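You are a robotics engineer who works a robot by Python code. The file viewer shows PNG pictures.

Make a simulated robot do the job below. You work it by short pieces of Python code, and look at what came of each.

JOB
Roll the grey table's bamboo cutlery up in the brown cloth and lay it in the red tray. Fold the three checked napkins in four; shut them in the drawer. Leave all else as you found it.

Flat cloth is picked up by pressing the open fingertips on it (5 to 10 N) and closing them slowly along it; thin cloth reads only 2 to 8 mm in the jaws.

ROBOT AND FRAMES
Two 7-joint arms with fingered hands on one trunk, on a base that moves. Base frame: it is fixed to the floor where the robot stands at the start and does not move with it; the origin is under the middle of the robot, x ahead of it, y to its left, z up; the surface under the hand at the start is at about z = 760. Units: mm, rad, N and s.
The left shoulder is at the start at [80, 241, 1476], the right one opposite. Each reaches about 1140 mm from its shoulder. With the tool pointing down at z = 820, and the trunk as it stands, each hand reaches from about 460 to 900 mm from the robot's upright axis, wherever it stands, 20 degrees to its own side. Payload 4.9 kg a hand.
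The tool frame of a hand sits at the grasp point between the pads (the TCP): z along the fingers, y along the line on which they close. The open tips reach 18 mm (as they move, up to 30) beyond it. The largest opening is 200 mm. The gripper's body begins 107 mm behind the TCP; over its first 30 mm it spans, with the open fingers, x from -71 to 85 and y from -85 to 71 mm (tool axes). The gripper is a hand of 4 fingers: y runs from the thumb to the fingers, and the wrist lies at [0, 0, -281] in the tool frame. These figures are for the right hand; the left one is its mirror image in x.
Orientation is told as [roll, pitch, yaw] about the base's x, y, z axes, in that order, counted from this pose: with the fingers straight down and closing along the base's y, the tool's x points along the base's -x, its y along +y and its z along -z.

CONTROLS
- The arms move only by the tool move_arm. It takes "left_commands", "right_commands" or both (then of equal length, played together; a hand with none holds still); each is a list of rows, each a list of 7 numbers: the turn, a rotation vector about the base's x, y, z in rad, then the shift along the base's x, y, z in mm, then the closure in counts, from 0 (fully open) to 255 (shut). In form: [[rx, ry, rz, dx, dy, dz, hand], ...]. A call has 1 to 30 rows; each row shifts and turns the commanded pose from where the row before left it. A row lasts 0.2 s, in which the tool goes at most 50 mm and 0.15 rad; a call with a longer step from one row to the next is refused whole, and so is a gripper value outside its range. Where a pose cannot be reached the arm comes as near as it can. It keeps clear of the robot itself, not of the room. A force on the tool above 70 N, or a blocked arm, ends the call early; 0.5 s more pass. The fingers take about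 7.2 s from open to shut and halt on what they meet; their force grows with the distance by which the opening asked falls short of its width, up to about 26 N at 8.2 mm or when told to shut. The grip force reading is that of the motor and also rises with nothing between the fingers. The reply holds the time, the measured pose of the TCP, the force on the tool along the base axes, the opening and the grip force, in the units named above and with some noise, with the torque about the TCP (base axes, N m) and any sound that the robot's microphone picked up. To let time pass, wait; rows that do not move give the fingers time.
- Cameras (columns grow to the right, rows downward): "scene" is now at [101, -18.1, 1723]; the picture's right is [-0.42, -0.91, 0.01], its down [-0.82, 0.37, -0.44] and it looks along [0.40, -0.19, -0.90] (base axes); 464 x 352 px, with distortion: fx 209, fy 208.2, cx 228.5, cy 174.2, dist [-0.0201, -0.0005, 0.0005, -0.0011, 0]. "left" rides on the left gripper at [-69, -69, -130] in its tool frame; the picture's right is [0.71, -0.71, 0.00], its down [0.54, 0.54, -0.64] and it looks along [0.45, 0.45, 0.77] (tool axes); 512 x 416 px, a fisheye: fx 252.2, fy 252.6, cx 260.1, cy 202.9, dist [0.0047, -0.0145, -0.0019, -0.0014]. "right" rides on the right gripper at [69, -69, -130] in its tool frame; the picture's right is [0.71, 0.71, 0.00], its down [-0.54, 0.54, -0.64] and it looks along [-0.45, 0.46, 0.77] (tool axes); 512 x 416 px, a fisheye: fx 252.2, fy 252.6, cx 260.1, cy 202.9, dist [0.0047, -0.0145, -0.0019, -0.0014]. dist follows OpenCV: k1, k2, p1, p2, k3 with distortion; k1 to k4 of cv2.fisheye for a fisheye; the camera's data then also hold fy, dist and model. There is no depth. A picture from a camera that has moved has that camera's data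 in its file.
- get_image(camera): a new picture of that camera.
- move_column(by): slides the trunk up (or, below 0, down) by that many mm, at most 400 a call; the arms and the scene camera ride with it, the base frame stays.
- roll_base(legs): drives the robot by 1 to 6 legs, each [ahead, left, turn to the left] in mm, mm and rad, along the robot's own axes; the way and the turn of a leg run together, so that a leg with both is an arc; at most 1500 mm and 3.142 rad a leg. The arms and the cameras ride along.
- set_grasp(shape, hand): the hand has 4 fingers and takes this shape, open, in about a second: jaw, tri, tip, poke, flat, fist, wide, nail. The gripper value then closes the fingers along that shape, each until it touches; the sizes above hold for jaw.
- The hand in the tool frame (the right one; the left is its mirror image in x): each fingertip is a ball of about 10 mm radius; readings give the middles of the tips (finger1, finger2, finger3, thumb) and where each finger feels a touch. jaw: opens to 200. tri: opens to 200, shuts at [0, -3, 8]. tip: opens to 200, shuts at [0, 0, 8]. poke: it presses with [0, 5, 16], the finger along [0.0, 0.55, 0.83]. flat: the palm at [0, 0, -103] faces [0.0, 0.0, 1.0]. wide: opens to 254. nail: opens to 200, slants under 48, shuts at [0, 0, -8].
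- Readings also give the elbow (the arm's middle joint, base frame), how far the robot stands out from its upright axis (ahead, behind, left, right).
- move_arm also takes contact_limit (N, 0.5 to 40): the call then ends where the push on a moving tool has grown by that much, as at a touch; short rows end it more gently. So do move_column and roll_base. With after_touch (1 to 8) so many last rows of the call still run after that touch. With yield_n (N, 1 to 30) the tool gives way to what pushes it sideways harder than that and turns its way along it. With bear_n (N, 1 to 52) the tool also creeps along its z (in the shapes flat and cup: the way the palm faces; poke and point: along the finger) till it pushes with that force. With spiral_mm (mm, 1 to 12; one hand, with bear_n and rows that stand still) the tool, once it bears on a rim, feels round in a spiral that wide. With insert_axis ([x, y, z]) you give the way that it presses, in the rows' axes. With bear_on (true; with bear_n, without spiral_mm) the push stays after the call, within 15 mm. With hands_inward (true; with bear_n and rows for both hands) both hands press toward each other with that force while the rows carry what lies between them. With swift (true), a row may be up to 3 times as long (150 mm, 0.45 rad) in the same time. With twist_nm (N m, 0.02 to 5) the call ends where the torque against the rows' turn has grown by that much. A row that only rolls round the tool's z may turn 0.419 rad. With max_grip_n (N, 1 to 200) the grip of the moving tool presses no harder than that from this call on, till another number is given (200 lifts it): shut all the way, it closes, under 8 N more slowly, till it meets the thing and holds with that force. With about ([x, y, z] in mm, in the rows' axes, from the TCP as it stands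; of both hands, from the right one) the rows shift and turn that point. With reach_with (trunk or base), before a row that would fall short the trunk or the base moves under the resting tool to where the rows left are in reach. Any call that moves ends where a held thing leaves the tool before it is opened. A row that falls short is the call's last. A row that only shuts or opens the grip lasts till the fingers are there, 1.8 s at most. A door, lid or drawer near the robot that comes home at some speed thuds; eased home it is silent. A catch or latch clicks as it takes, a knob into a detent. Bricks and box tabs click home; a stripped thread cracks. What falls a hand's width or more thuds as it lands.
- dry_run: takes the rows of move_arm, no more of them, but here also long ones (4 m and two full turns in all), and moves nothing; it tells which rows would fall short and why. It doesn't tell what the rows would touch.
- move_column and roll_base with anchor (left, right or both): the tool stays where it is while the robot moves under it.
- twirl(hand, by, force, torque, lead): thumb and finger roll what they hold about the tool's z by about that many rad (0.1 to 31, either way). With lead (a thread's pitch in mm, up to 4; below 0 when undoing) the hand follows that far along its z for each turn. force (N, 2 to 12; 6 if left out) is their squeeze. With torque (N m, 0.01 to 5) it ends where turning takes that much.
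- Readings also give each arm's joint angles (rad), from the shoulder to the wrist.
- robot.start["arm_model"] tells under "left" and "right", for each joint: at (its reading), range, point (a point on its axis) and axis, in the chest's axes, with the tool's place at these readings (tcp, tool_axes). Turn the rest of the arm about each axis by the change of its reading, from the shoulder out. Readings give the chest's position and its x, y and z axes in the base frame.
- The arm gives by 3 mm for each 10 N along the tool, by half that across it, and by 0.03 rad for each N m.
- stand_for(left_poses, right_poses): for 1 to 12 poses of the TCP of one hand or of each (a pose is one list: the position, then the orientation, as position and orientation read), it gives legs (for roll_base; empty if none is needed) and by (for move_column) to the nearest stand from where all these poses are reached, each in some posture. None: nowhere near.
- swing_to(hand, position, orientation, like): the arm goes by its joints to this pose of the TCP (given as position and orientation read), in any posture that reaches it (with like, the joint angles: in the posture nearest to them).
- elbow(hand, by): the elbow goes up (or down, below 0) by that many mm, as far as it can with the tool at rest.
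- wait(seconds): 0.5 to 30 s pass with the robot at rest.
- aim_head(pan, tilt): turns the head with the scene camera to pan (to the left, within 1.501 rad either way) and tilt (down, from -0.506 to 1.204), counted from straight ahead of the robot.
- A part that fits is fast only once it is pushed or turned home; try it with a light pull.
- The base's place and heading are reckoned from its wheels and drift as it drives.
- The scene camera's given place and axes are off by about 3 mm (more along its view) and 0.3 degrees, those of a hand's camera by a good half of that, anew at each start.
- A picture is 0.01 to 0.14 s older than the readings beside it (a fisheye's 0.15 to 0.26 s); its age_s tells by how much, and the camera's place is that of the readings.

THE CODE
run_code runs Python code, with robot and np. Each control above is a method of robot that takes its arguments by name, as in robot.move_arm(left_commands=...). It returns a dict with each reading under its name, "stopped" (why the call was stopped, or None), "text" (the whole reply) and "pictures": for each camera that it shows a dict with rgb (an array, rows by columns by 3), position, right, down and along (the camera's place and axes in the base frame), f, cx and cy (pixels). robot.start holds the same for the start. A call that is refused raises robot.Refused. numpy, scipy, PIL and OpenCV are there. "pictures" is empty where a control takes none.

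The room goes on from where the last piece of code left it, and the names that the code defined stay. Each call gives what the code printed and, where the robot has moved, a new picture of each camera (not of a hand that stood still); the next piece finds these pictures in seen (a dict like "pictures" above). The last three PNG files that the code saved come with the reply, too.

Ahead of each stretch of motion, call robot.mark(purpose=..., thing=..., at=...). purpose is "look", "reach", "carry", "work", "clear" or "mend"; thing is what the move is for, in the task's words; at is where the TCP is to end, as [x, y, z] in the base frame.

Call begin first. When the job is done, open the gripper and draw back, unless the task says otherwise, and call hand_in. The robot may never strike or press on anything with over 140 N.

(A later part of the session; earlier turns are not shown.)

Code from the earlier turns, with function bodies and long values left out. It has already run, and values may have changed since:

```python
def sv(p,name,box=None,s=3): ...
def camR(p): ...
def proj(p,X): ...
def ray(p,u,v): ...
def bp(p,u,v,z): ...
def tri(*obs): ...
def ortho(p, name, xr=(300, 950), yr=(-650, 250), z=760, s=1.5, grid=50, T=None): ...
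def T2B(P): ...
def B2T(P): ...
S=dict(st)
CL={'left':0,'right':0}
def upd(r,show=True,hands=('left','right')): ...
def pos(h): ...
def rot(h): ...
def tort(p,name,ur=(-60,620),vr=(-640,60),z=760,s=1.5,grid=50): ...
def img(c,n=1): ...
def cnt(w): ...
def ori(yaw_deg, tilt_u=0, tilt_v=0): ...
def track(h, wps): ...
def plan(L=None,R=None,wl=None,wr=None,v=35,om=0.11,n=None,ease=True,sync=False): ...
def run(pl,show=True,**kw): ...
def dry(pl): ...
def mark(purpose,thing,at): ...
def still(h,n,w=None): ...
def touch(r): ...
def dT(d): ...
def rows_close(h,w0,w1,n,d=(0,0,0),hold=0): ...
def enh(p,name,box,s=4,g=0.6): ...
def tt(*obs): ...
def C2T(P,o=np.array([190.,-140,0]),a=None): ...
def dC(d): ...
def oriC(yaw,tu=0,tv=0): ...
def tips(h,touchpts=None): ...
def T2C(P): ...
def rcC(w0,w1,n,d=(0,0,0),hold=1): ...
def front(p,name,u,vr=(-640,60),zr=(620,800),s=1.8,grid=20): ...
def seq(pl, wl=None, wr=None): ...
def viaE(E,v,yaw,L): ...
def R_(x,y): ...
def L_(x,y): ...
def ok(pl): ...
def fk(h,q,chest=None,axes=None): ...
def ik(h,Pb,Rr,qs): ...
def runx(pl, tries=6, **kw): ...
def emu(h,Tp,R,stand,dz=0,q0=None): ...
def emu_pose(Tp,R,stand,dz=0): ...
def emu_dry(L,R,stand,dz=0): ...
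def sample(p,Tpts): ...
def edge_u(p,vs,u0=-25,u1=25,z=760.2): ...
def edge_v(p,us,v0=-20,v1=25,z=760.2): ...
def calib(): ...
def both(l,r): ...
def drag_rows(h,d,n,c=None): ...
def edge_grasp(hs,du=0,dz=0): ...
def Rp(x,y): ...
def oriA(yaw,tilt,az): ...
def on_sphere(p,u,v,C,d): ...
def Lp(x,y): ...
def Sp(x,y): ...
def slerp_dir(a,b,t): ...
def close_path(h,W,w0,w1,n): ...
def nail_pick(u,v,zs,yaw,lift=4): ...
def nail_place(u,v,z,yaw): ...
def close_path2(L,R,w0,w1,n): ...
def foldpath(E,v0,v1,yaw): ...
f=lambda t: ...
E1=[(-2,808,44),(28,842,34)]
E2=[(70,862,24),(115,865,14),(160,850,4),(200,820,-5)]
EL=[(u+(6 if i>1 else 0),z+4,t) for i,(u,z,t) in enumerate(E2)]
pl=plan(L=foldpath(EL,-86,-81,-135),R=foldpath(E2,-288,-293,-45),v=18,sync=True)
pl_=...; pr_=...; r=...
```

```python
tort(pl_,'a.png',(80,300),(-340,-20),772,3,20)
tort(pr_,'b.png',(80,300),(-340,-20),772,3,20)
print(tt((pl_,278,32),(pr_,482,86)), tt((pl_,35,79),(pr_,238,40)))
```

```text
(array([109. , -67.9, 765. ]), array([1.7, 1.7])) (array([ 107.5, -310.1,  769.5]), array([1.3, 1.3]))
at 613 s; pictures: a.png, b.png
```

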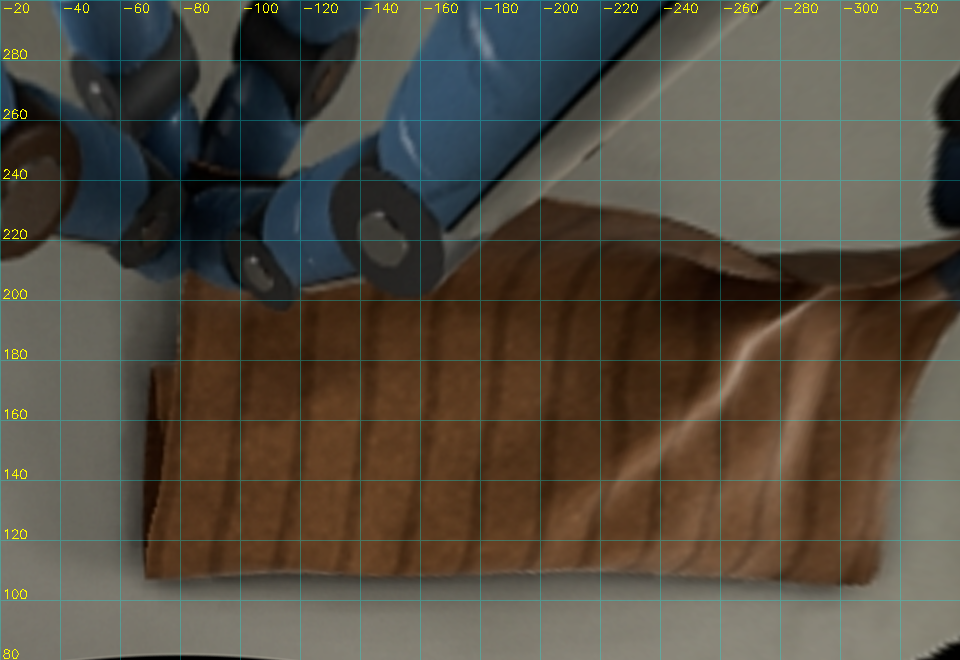

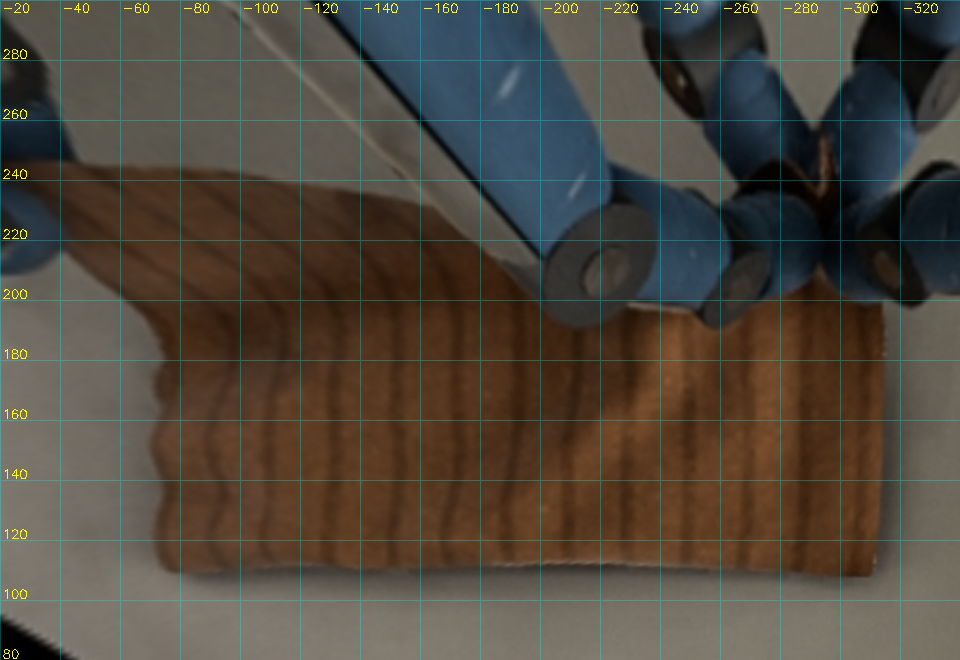

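```python
pl=plan(L=[([232,-79,812],ori(-135,-9)),([249,-78,789],ori(-135,-10))],R=[([220,-294,810],ori(-45,-9)),([232,-295,789],ori(-45,-10))],v=12,sync=True)
if ok(pl):
    r=runx(pl)
    pl_=img('left',2); pr_=img('right',2)
    tort(pl_,'a.png',(80,300),(-340,-20),772,3,20)
    tort(pr_,'b.png',(80,300),(-340,-20),772,3,20)
```

```text
dry: 8 every row is in reach
left fingertips at the last pose, as now bent (base frame): [[644.0, -56.0, 782.0], [659.0, -60.0, 778.0], [660.0, -47.0, 776.0], [648.0, -43.0, 780.0]]
right fingertips at the last pose, as now bent (base frame): [[591.0, -250.0, 785.0], [610.0, -253.0, 783.0], [603.0, -267.0, 786.0], [586.0, -269.0, 785.0]]
t 615.1 stopped: None
  left B [654.3, -49.4, 787.9] T [249.4 -77.6 787.9] o [-0.124, -0.12, -2.518] F [-0.1, 0.1, -0.3] w 0.0 g 12.5
  right B [599.6, -261.3, 787.8] T [ 232.  -295.8  787.8] o [-0.124, 0.131, -0.969] F [0.7, -1.0, -1.3] w 18.2 g 11.9
at 615 s; pictures: scene, right, left, a.png, b.png
```

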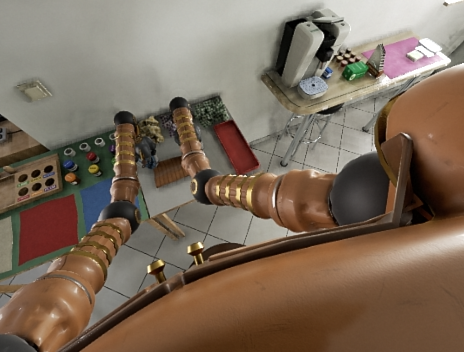

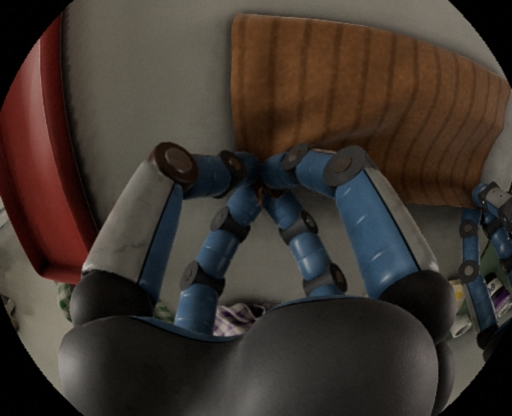

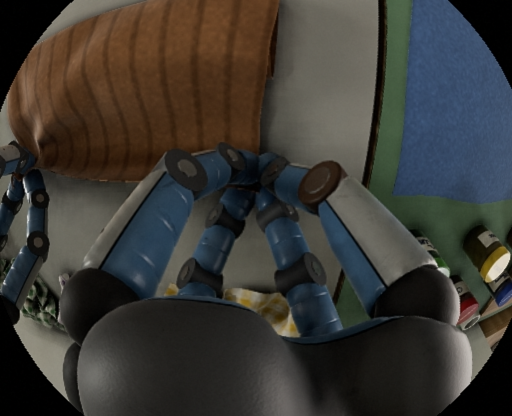

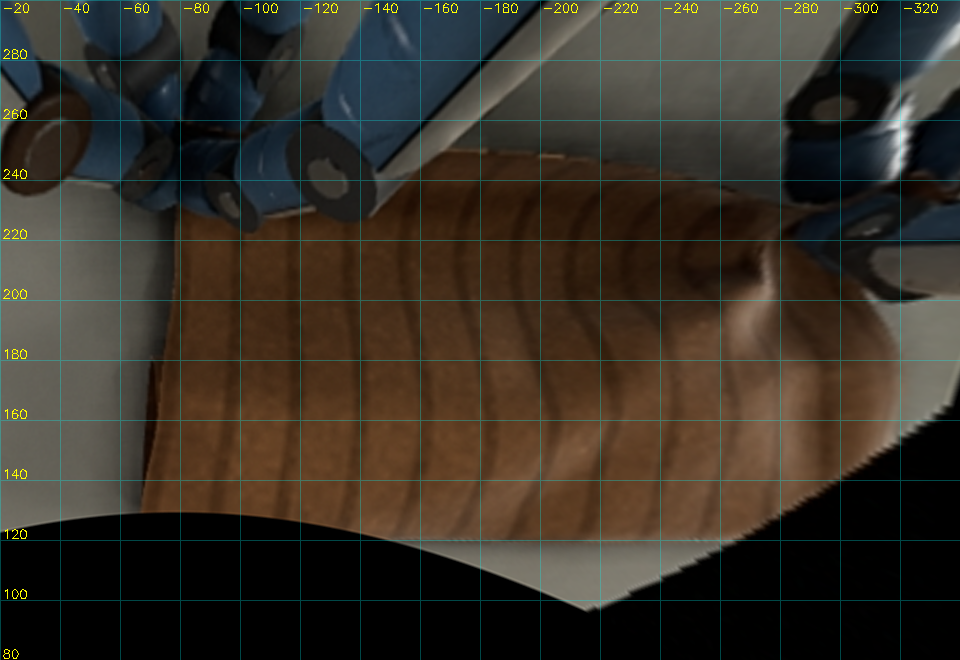

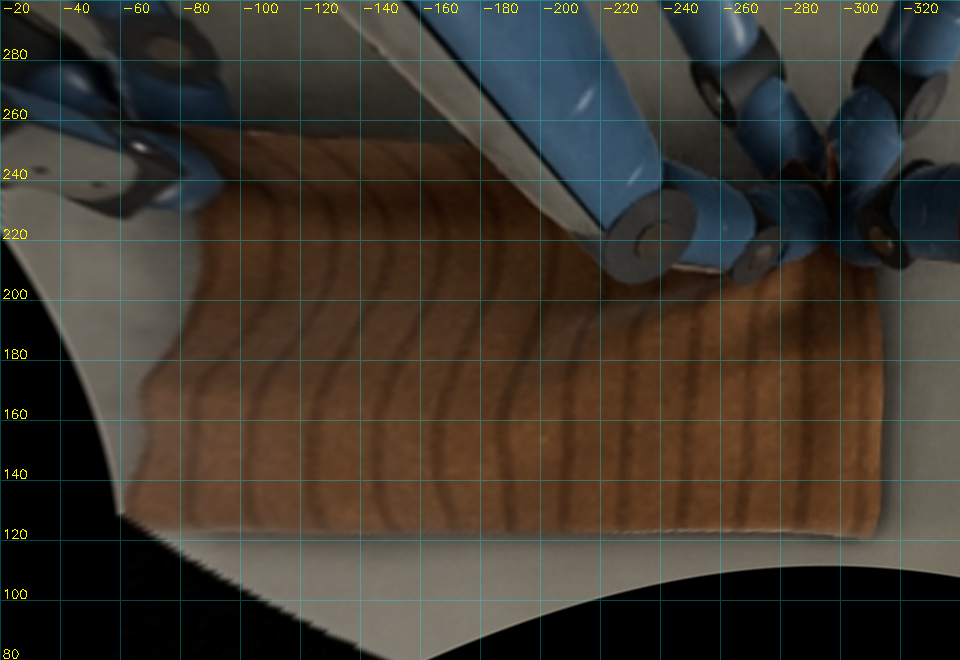

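```python
mark('clear','brown cloth',[165,-190,880])
r=runx(both(rows_close('left',0,36,7,(10,0,8)),rows_close('right',18,54,7,(14,0,8))))
pl=plan(L=[([262,-76,830],ori(-135,-5)),([215,-20,890],ori(-135,5)),([150,50,910],ori(-135,8))],R=[([250,-296,830],ori(-45,-5)),([225,-265,875],ori(-45,0)),([185,-192,885],ori(-45,0))],wl=50,wr=110,v=24,sync=True)
if ok(pl):
    r=runx(pl)
    pl_=img('left',2); pr_=img('right',2)
    tort(pl_,'a.png',(80,300),(-340,-20),772,3,20)
    tort(pr_,'b.png',(80,300),(-340,-20),772,3,20)
    ps=img('scene',4); enh(ps,'c.png',(120,100,280,240),6,0.7)
```

```text
t 617.1 stopped: None
  left B [664.1, -51.1, 796.2] T [259.3 -77.6 796.2] o [-0.124, -0.119, -2.519] F [0.9, -1.4, -0.6] w 36.0 g 0.1
  right B [614.3, -262.8, 795.6] T [ 246.7 -294.7  795.6] o [-0.122, 0.131, -0.969] F [0.8, -1.2, -2.0] w 54.8 g 0.0
dry: 12 every row is in reach
left fingertips at the last pose, as now bent (base frame): [[557.0, 78.0, 900.0], [594.0, 71.0, 905.0], [602.0, 109.0, 905.0], [563.0, 116.0, 900.0]]
right fingertips at the last pose, as now bent (base frame): [[549.0, -121.0, 878.0], [600.0, -130.0, 878.0], [591.0, -181.0, 878.0], [540.0, -172.0, 878.0]]
t 620.0 stopped: None
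  left B [577.9, 93.8, 909.5] T [149.5  50.3 909.5] o [0.099, 0.098, -2.526] F [2.3, -1.3, -2.1] w 50.2 g 0.0
  right B [570.2, -150.8, 885.4] T [ 184.  -192.   885.4] o [-0.004, -0.003, -0.963] F [1.4, -0.5, -2.8] w 109.2 g 0.0
at 620 s; pictures: scene, right, left, a.png, b.png, c.png
```

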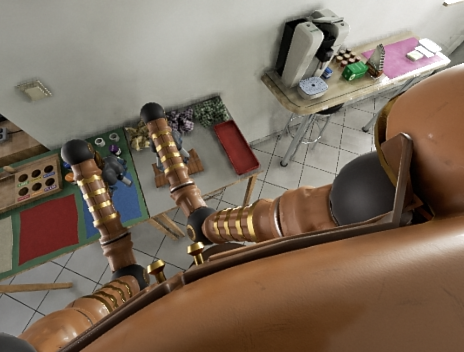

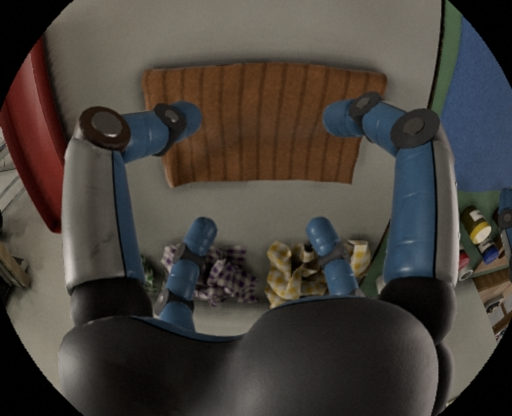

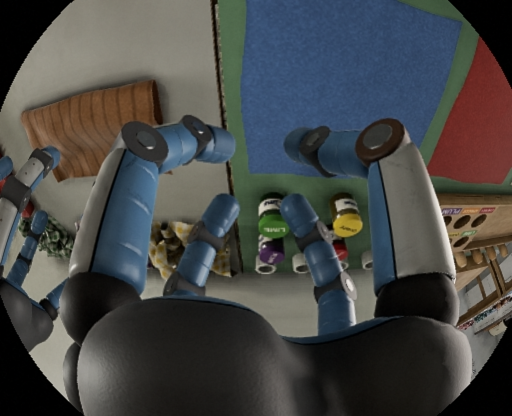

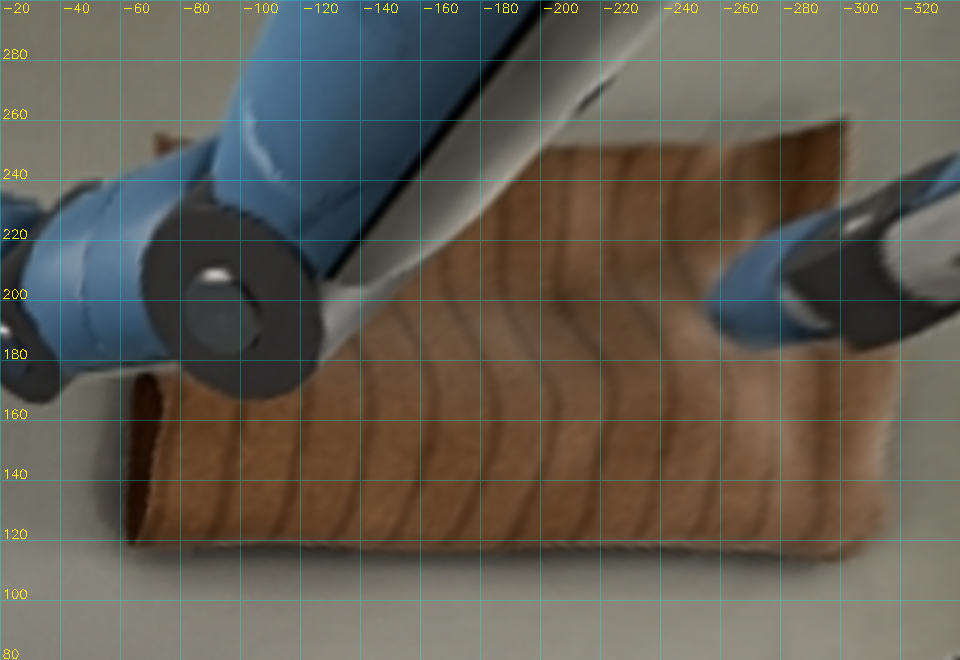

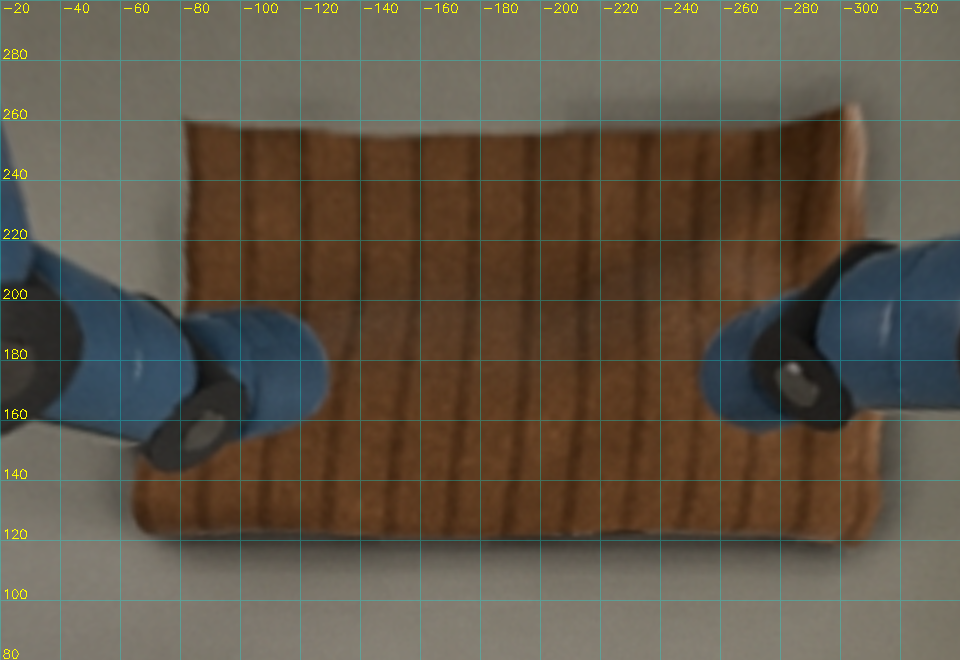

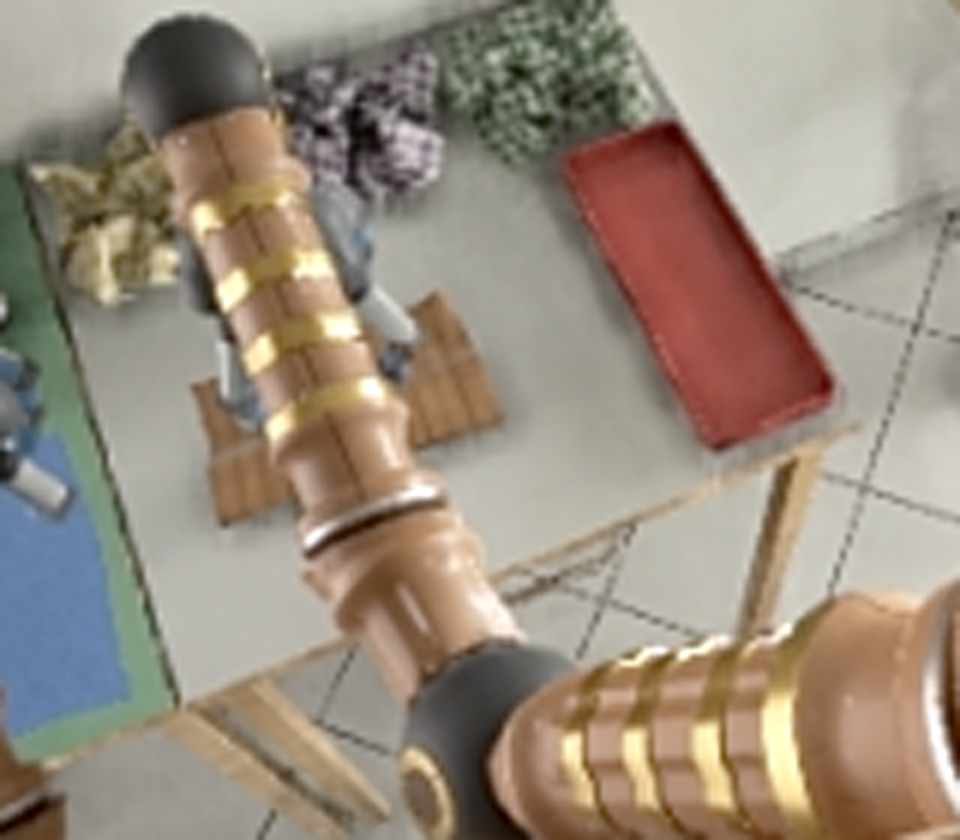

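```python
mark('reach','cutlery roll',[153,-189,782])
r=runx(plan(R=[([156,-189,830],None),([153,-189,800],None),([153,-189,785],None)],wr=122,v=18))
r=runx(still('right',2),bear_n=2.5)
pr_=img('right',2); enh(pr_,'a.png',(0,0,512,300),2,0.7)
```

```text
t 622.0 stopped: None
  right B [540.8, -143.2, 785.4] T [ 153.7 -189.6  785.4] o [-0.004, -0.002, -0.963] F [1.7, -0.8, -0.5] w 121.8 g 0.1
t 622.7 stopped: None
  right B [540.5, -142.7, 782.7] T [ 153.3 -189.1  782.7] o [-0.004, -0.002, -0.963] F [1.5, -1.3, -1.0] w 121.8 g 0.0
at 623 s; pictures: scene, right, a.png
```

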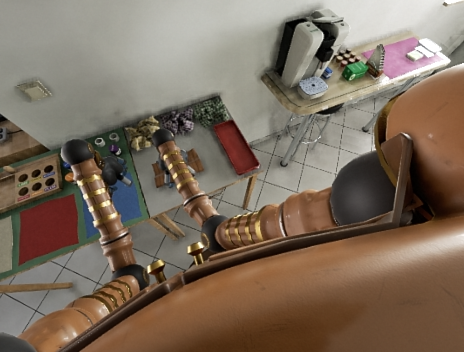

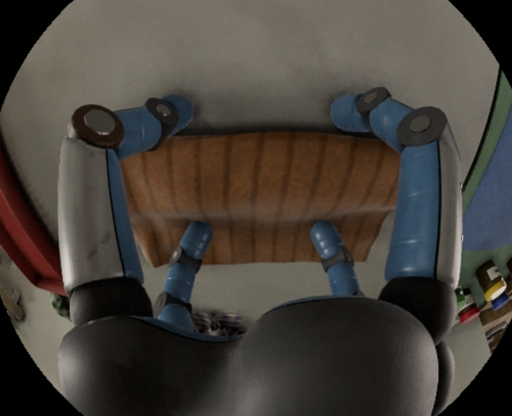

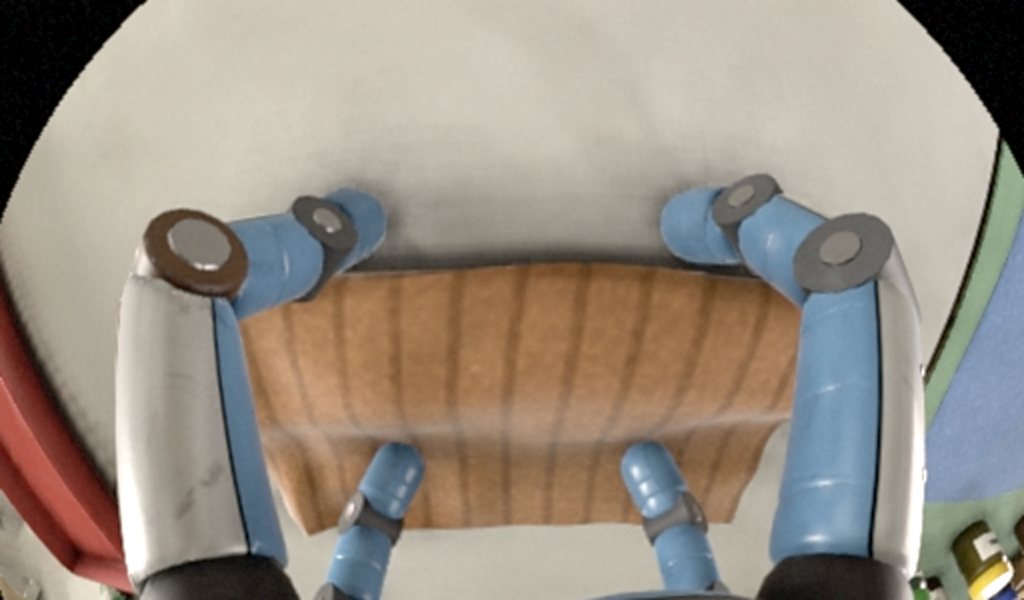

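```python
r=runx({'right_commands':rows_close('right',122,62,11,(0,0,-1))},max_grip_n=10)
print(S['right_fingertips'],r.get('right_touch'))
pr_=img('right',2); enh(pr_,'a.png',(0,0,512,300),2,0.7)
pl_=img('left',2); enh(pl_,'b.png',(0,50,200,230),5,0.7)
```

```text
t 626.2 stopped: None
  right B [540.7, -143.2, 782.9] T [ 153.6 -189.6  782.9] o [-0.002, -0.002, -0.963] F [1.5, -1.3, 0.3] w 56.1 g 2.0
[[30.2, -0.2, 6.6], [-1.2, 32.5, 6.0], [-30.6, -0.4, 4.1], [0.5, -34.7, 6.0]] None
at 627 s; pictures: scene, right, a.png, b.png
```

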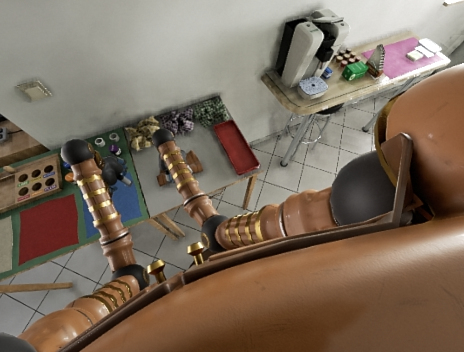

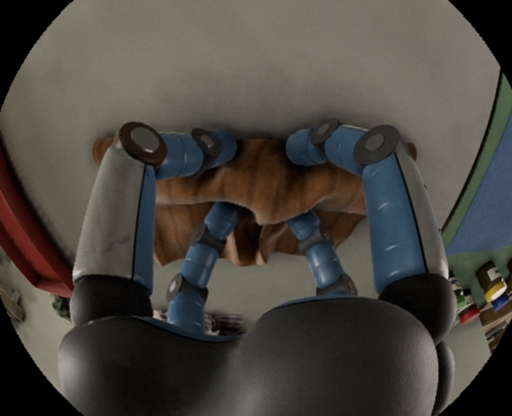

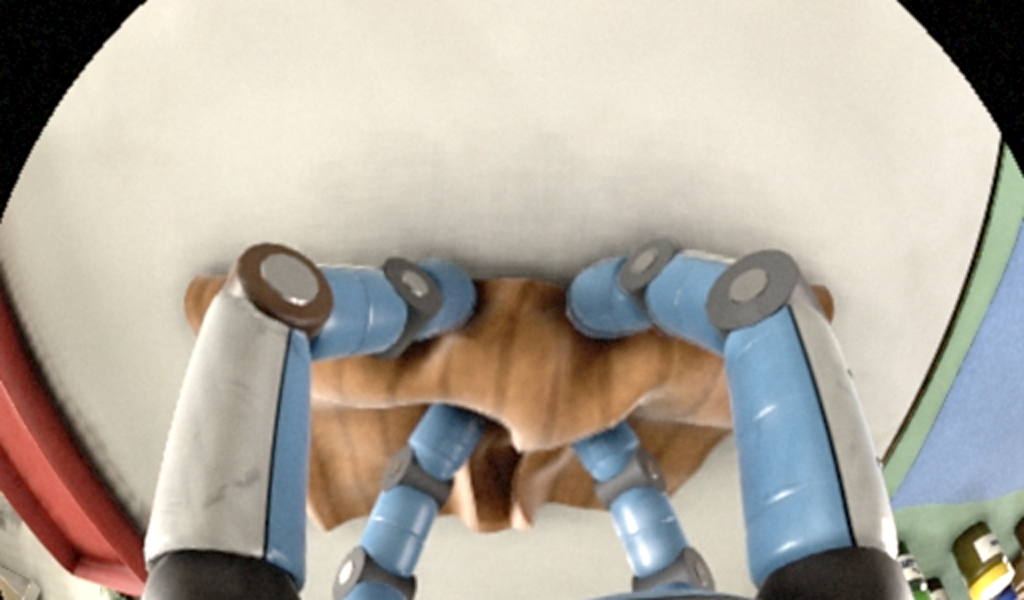

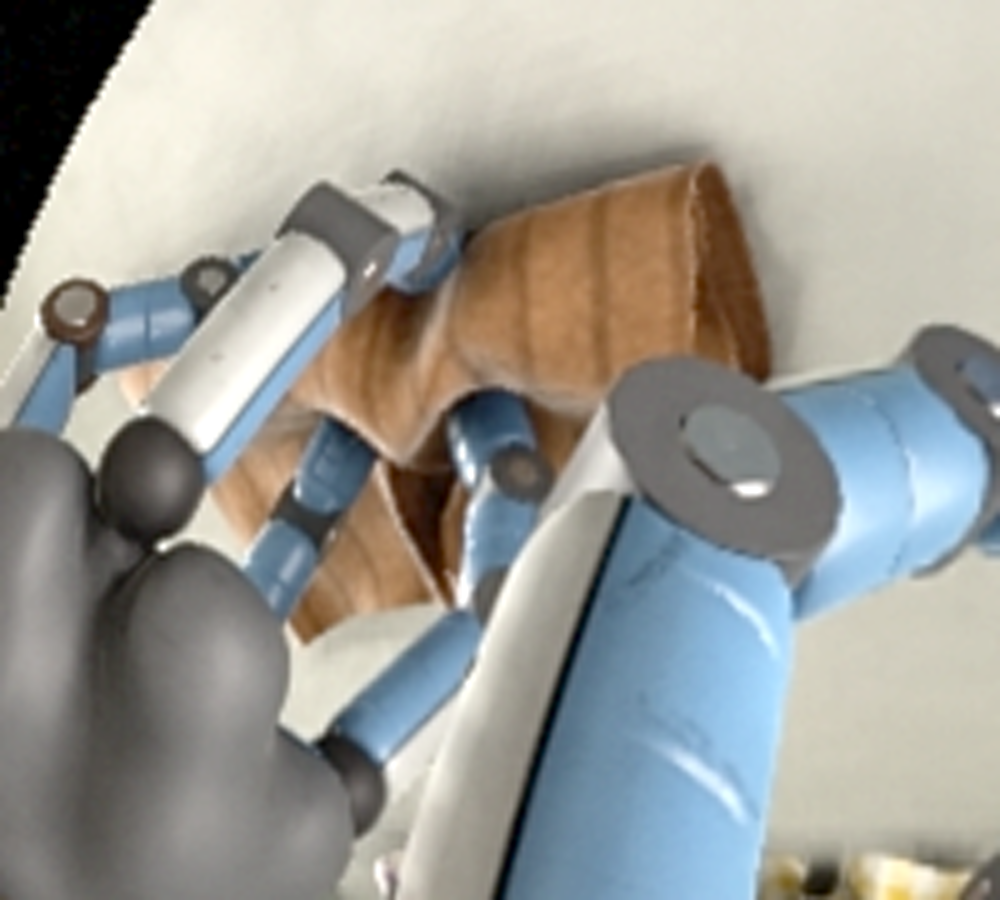

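```python
r=runx({'right_commands':rows_close('right',62,48,3,(0,0,0),hold=1)},max_grip_n=8)
print(S['right_fingertips'],r.get('right_touch'))
mark('carry','cutlery roll to the red tray',[188,-530,790])
r=runx({'right_commands':[[0,0,0,0,0,z,CL['right']] for z in (3,5,7,8,7)]})
print(S['right_fingertips'],r.get('right_touch'))
pr_=img('right',2); enh(pr_,'a.png',(0,0,512,300),2,0.7)
pl_=img('left',2); enh(pl_,'b.png',(0,50,200,230),5,0.7)
ps=img('scene',4); enh(ps,'c.png',(120,100,280,240),6,0.7)
```

```text
t 629.0 stopped: None
  right B [541.0, -142.9, 783.2] T [ 153.9 -189.2  783.2] o [-0.002, -0.003, -0.962] F [2.3, -1.7, 0.8] w 46.9 g 1.8
[[26.3, 0.1, 5.2], [0.0, 26.1, 3.5], [-26.0, 1.5, 5.7], [0.7, -29.0, 5.7]] None
 (notice in row 5 )
t 631.1 stopped: None
  right B [540.9, -143.0, 806.3] T [ 153.8 -189.4  806.3] o [-0.004, -0.002, -0.962] F [-0.4, -1.0, -1.9] w 46.2 g 0.1
[[32.3, 0.4, 7.5], [0.3, 33.9, 8.5], [-33.4, 0.1, 7.6], [-0.3, -33.6, 8.5]] None
at 631 s; pictures: scene, right, a.png, b.png, c.png
```

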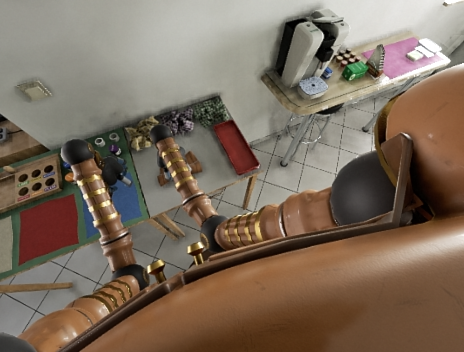

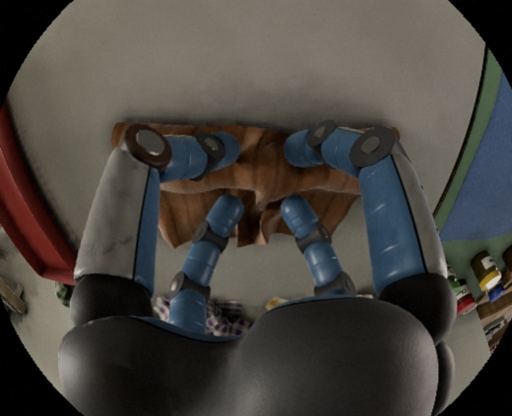

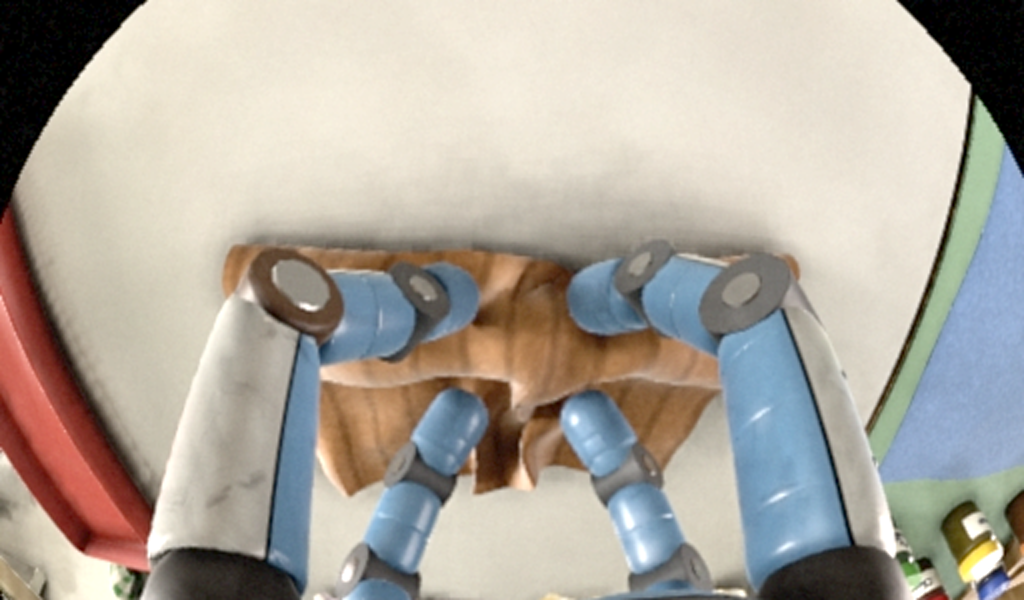

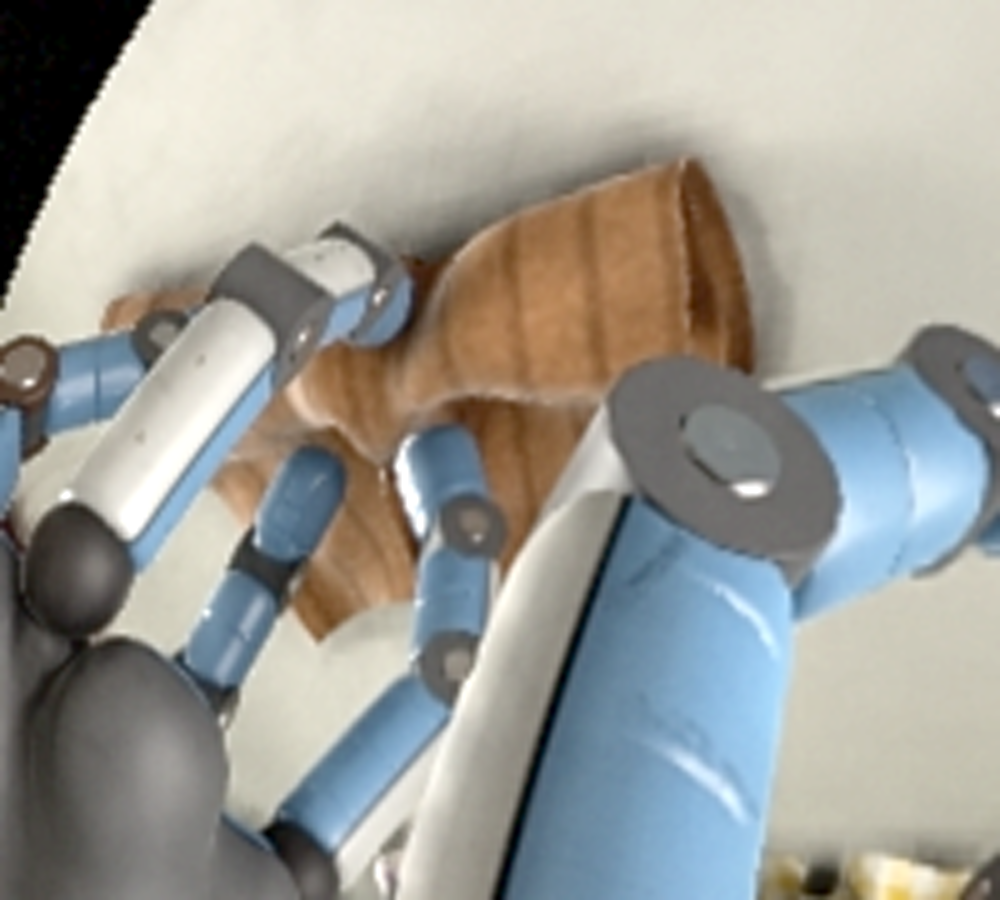

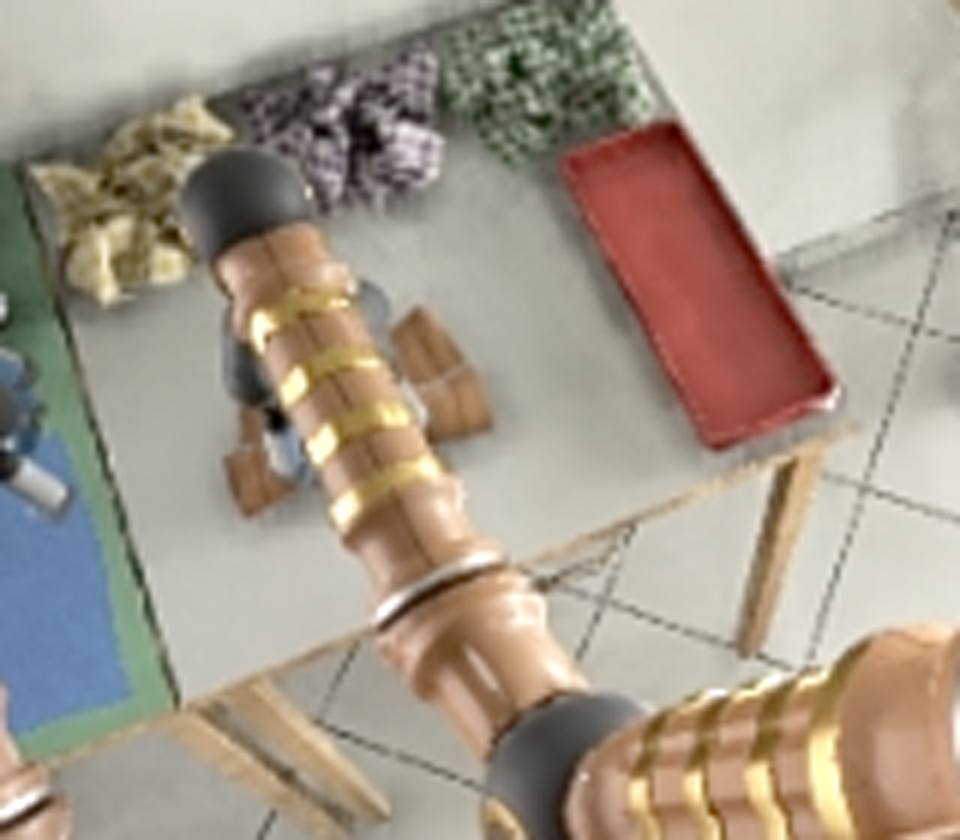

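```python
pr_=img('right',4); pl_=img('left',4)
tort(pl_,'a.png',(80,300),(-340,-20),775,3,20)
tort(pr_,'b.png',(80,300),(-340,-20),775,3,20)
enh(pr_,'c.png',(100,100,420,260),3.5,0.6)
```

```text
at 631 s; pictures: a.png, b.png, c.png
```

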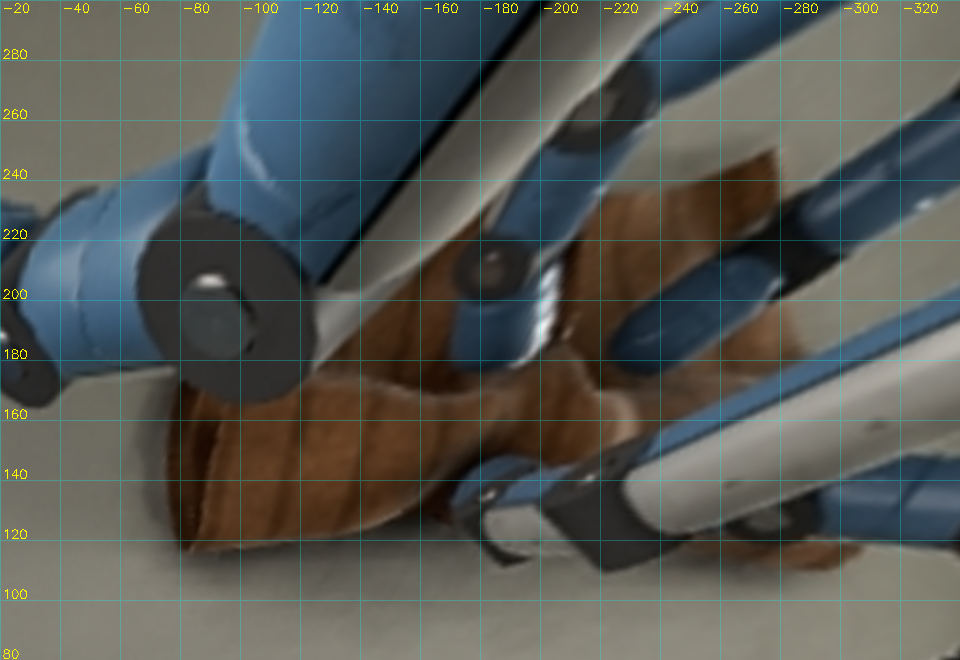

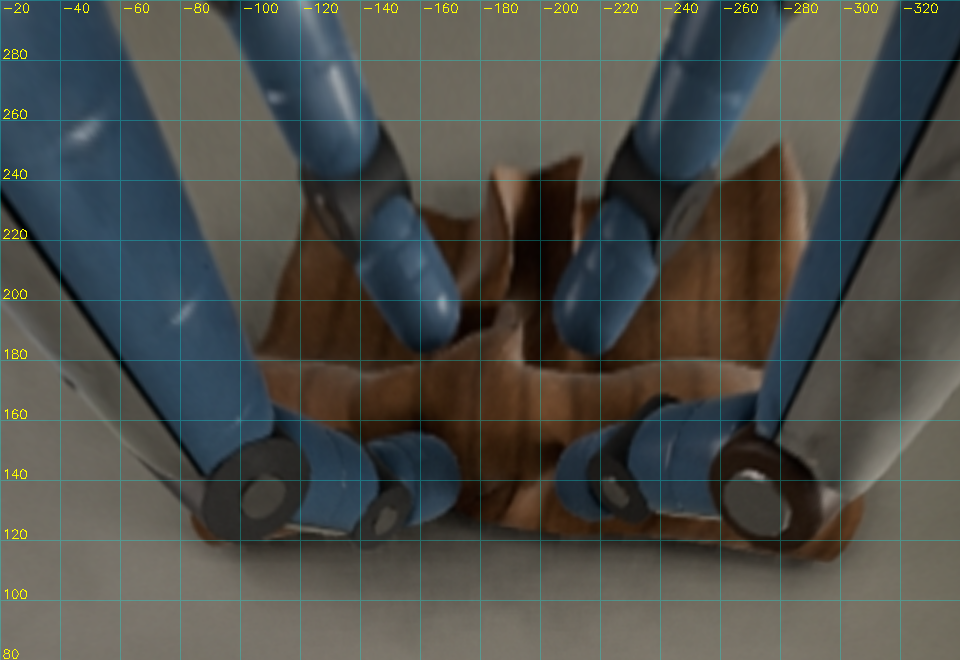

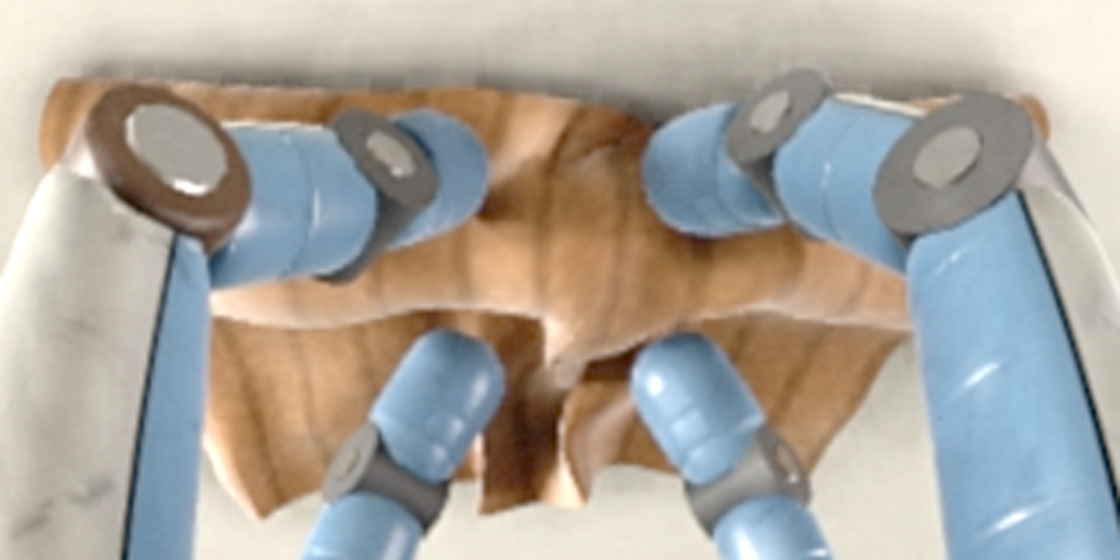

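```python
mark('mend','cutlery roll (spread the pleated tail)',[162,-190,783])
r=runx(plan(R=[([161,-190,798],ori(-45,-4)),([160,-190,786],ori(-45,-6))],wr=48,v=8,ease=False))
r=runx(still('right',2),bear_n=3)
r=runx({'right_commands':rows_close('right',48,118,13,(4,0,0))},bear_n=3)
print(S['right_fingertips'],r.get('right_touch'))
pr_=img('right',2); enh(pr_,'a.png',(0,0,512,300),2,0.7)
pl_=img('left',2); enh(pl_,'b.png',(0,50,200,230),5,0.7)
```

```text
t 632.2 stopped: None
  right B [546.8, -144.8, 786.2] T [ 159.9 -190.1  786.2] o [-0.068, 0.068, -0.955] F [0.6, -1.8, -0.3] w 46.2 g 0.0
t 632.9 stopped: None
  right B [546.6, -145.0, 783.9] T [ 159.7 -190.3  783.9] o [-0.072, 0.077, -0.955] F [0.9, -1.2, 0.5] w 46.2 g 0.1
t 637.9 stopped: None
  right B [550.4, -145.7, 784.6] T [ 163.6 -190.4  784.6] o [-0.072, 0.068, -0.955] F [-0.3, -1.3, 2.2] w 118.1 g 0.0
[[67.9, -0.2, 8.2], [0.1, 69.1, 8.5], [-72.7, -0.1, 7.4], [0.5, -67.4, 7.6]] [None, None, [-72.5, 4.7, 19.7], None]
at 638 s; pictures: scene, right, a.png, b.png
```

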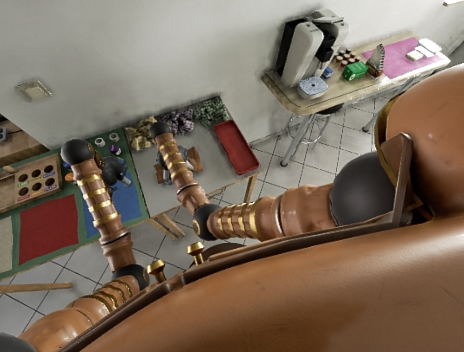

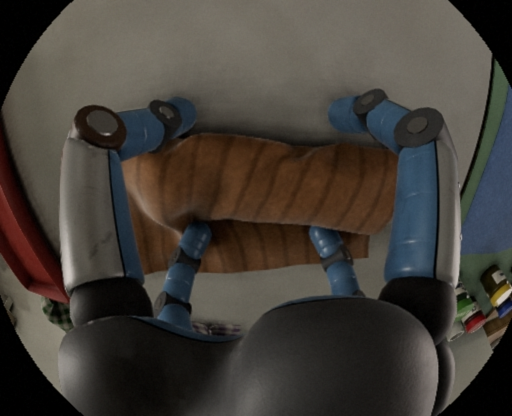

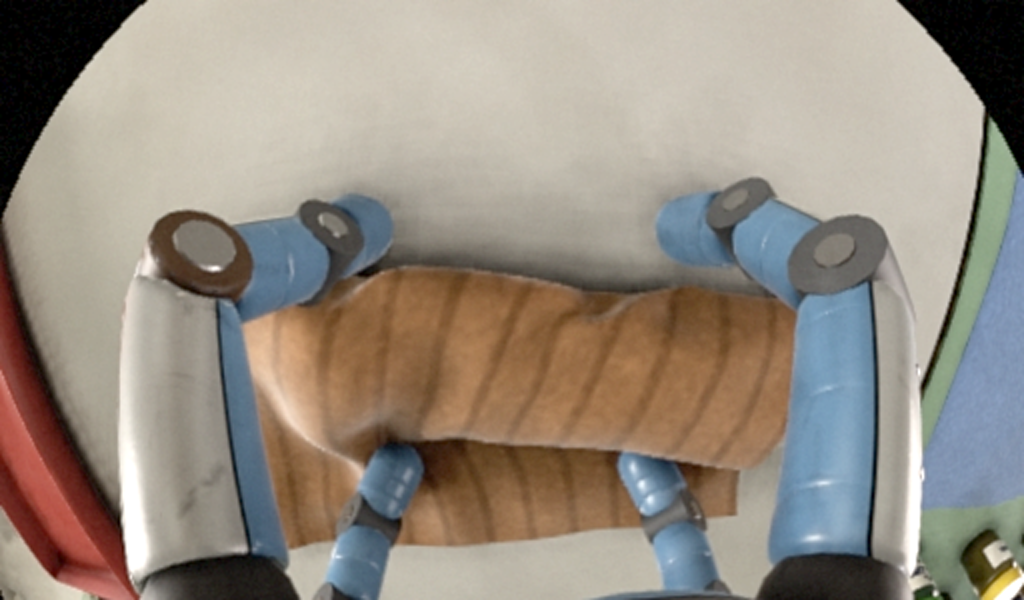

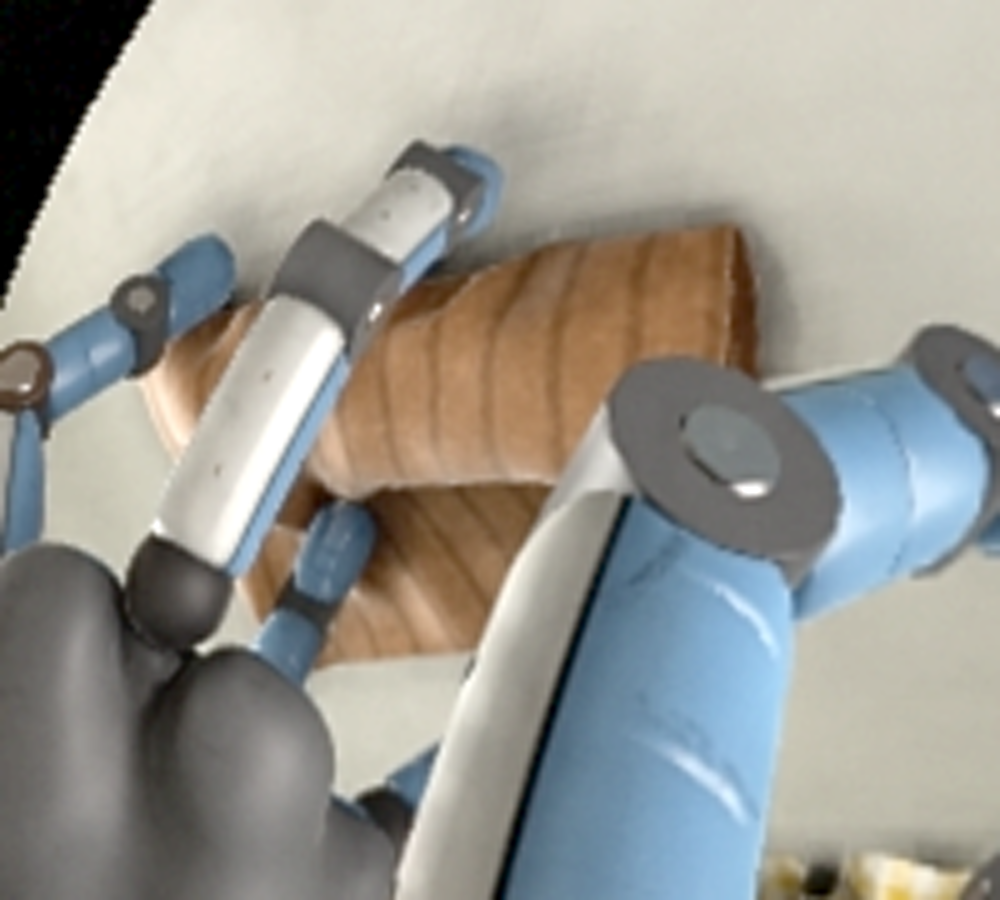

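```python
mark('reach','cutlery roll',[165,-200,782])
pl=plan(R=[([166,-190,815],ori(-45,-3)),([170,-197,850],ori(-65,0)),([170,-200,860],ori(-90,0))],v=18)
if ok(pl):
    r=runx(pl)
    pr_=img('right',4); pl_=img('left',4)
    tort(pl_,'a.png',(80,300),(-360,-40),775,3,20)
    tort(pr_,'b.png',(80,300),(-360,-40),775,3,20)
    ps=img('scene',4); enh(ps,'c.png',(120,100,280,240),6,0.7)
```

```text
dry: 11 every row is in reach
right fingertips at the last pose, as now bent (base frame): [[566.0, -90.0, 851.0], [621.0, -169.0, 851.0], [542.0, -227.0, 850.0], [487.0, -145.0, 851.0]]
t 640.7 stopped: None
  right B [554.7, -156.8, 858.4] T [ 169.8 -200.6  858.4] o [0.0, 0.005, -1.744] F [1.3, -0.6, -1.4] w 117.5 g 0.0
at 641 s; pictures: scene, right, a.png, b.png, c.png
```

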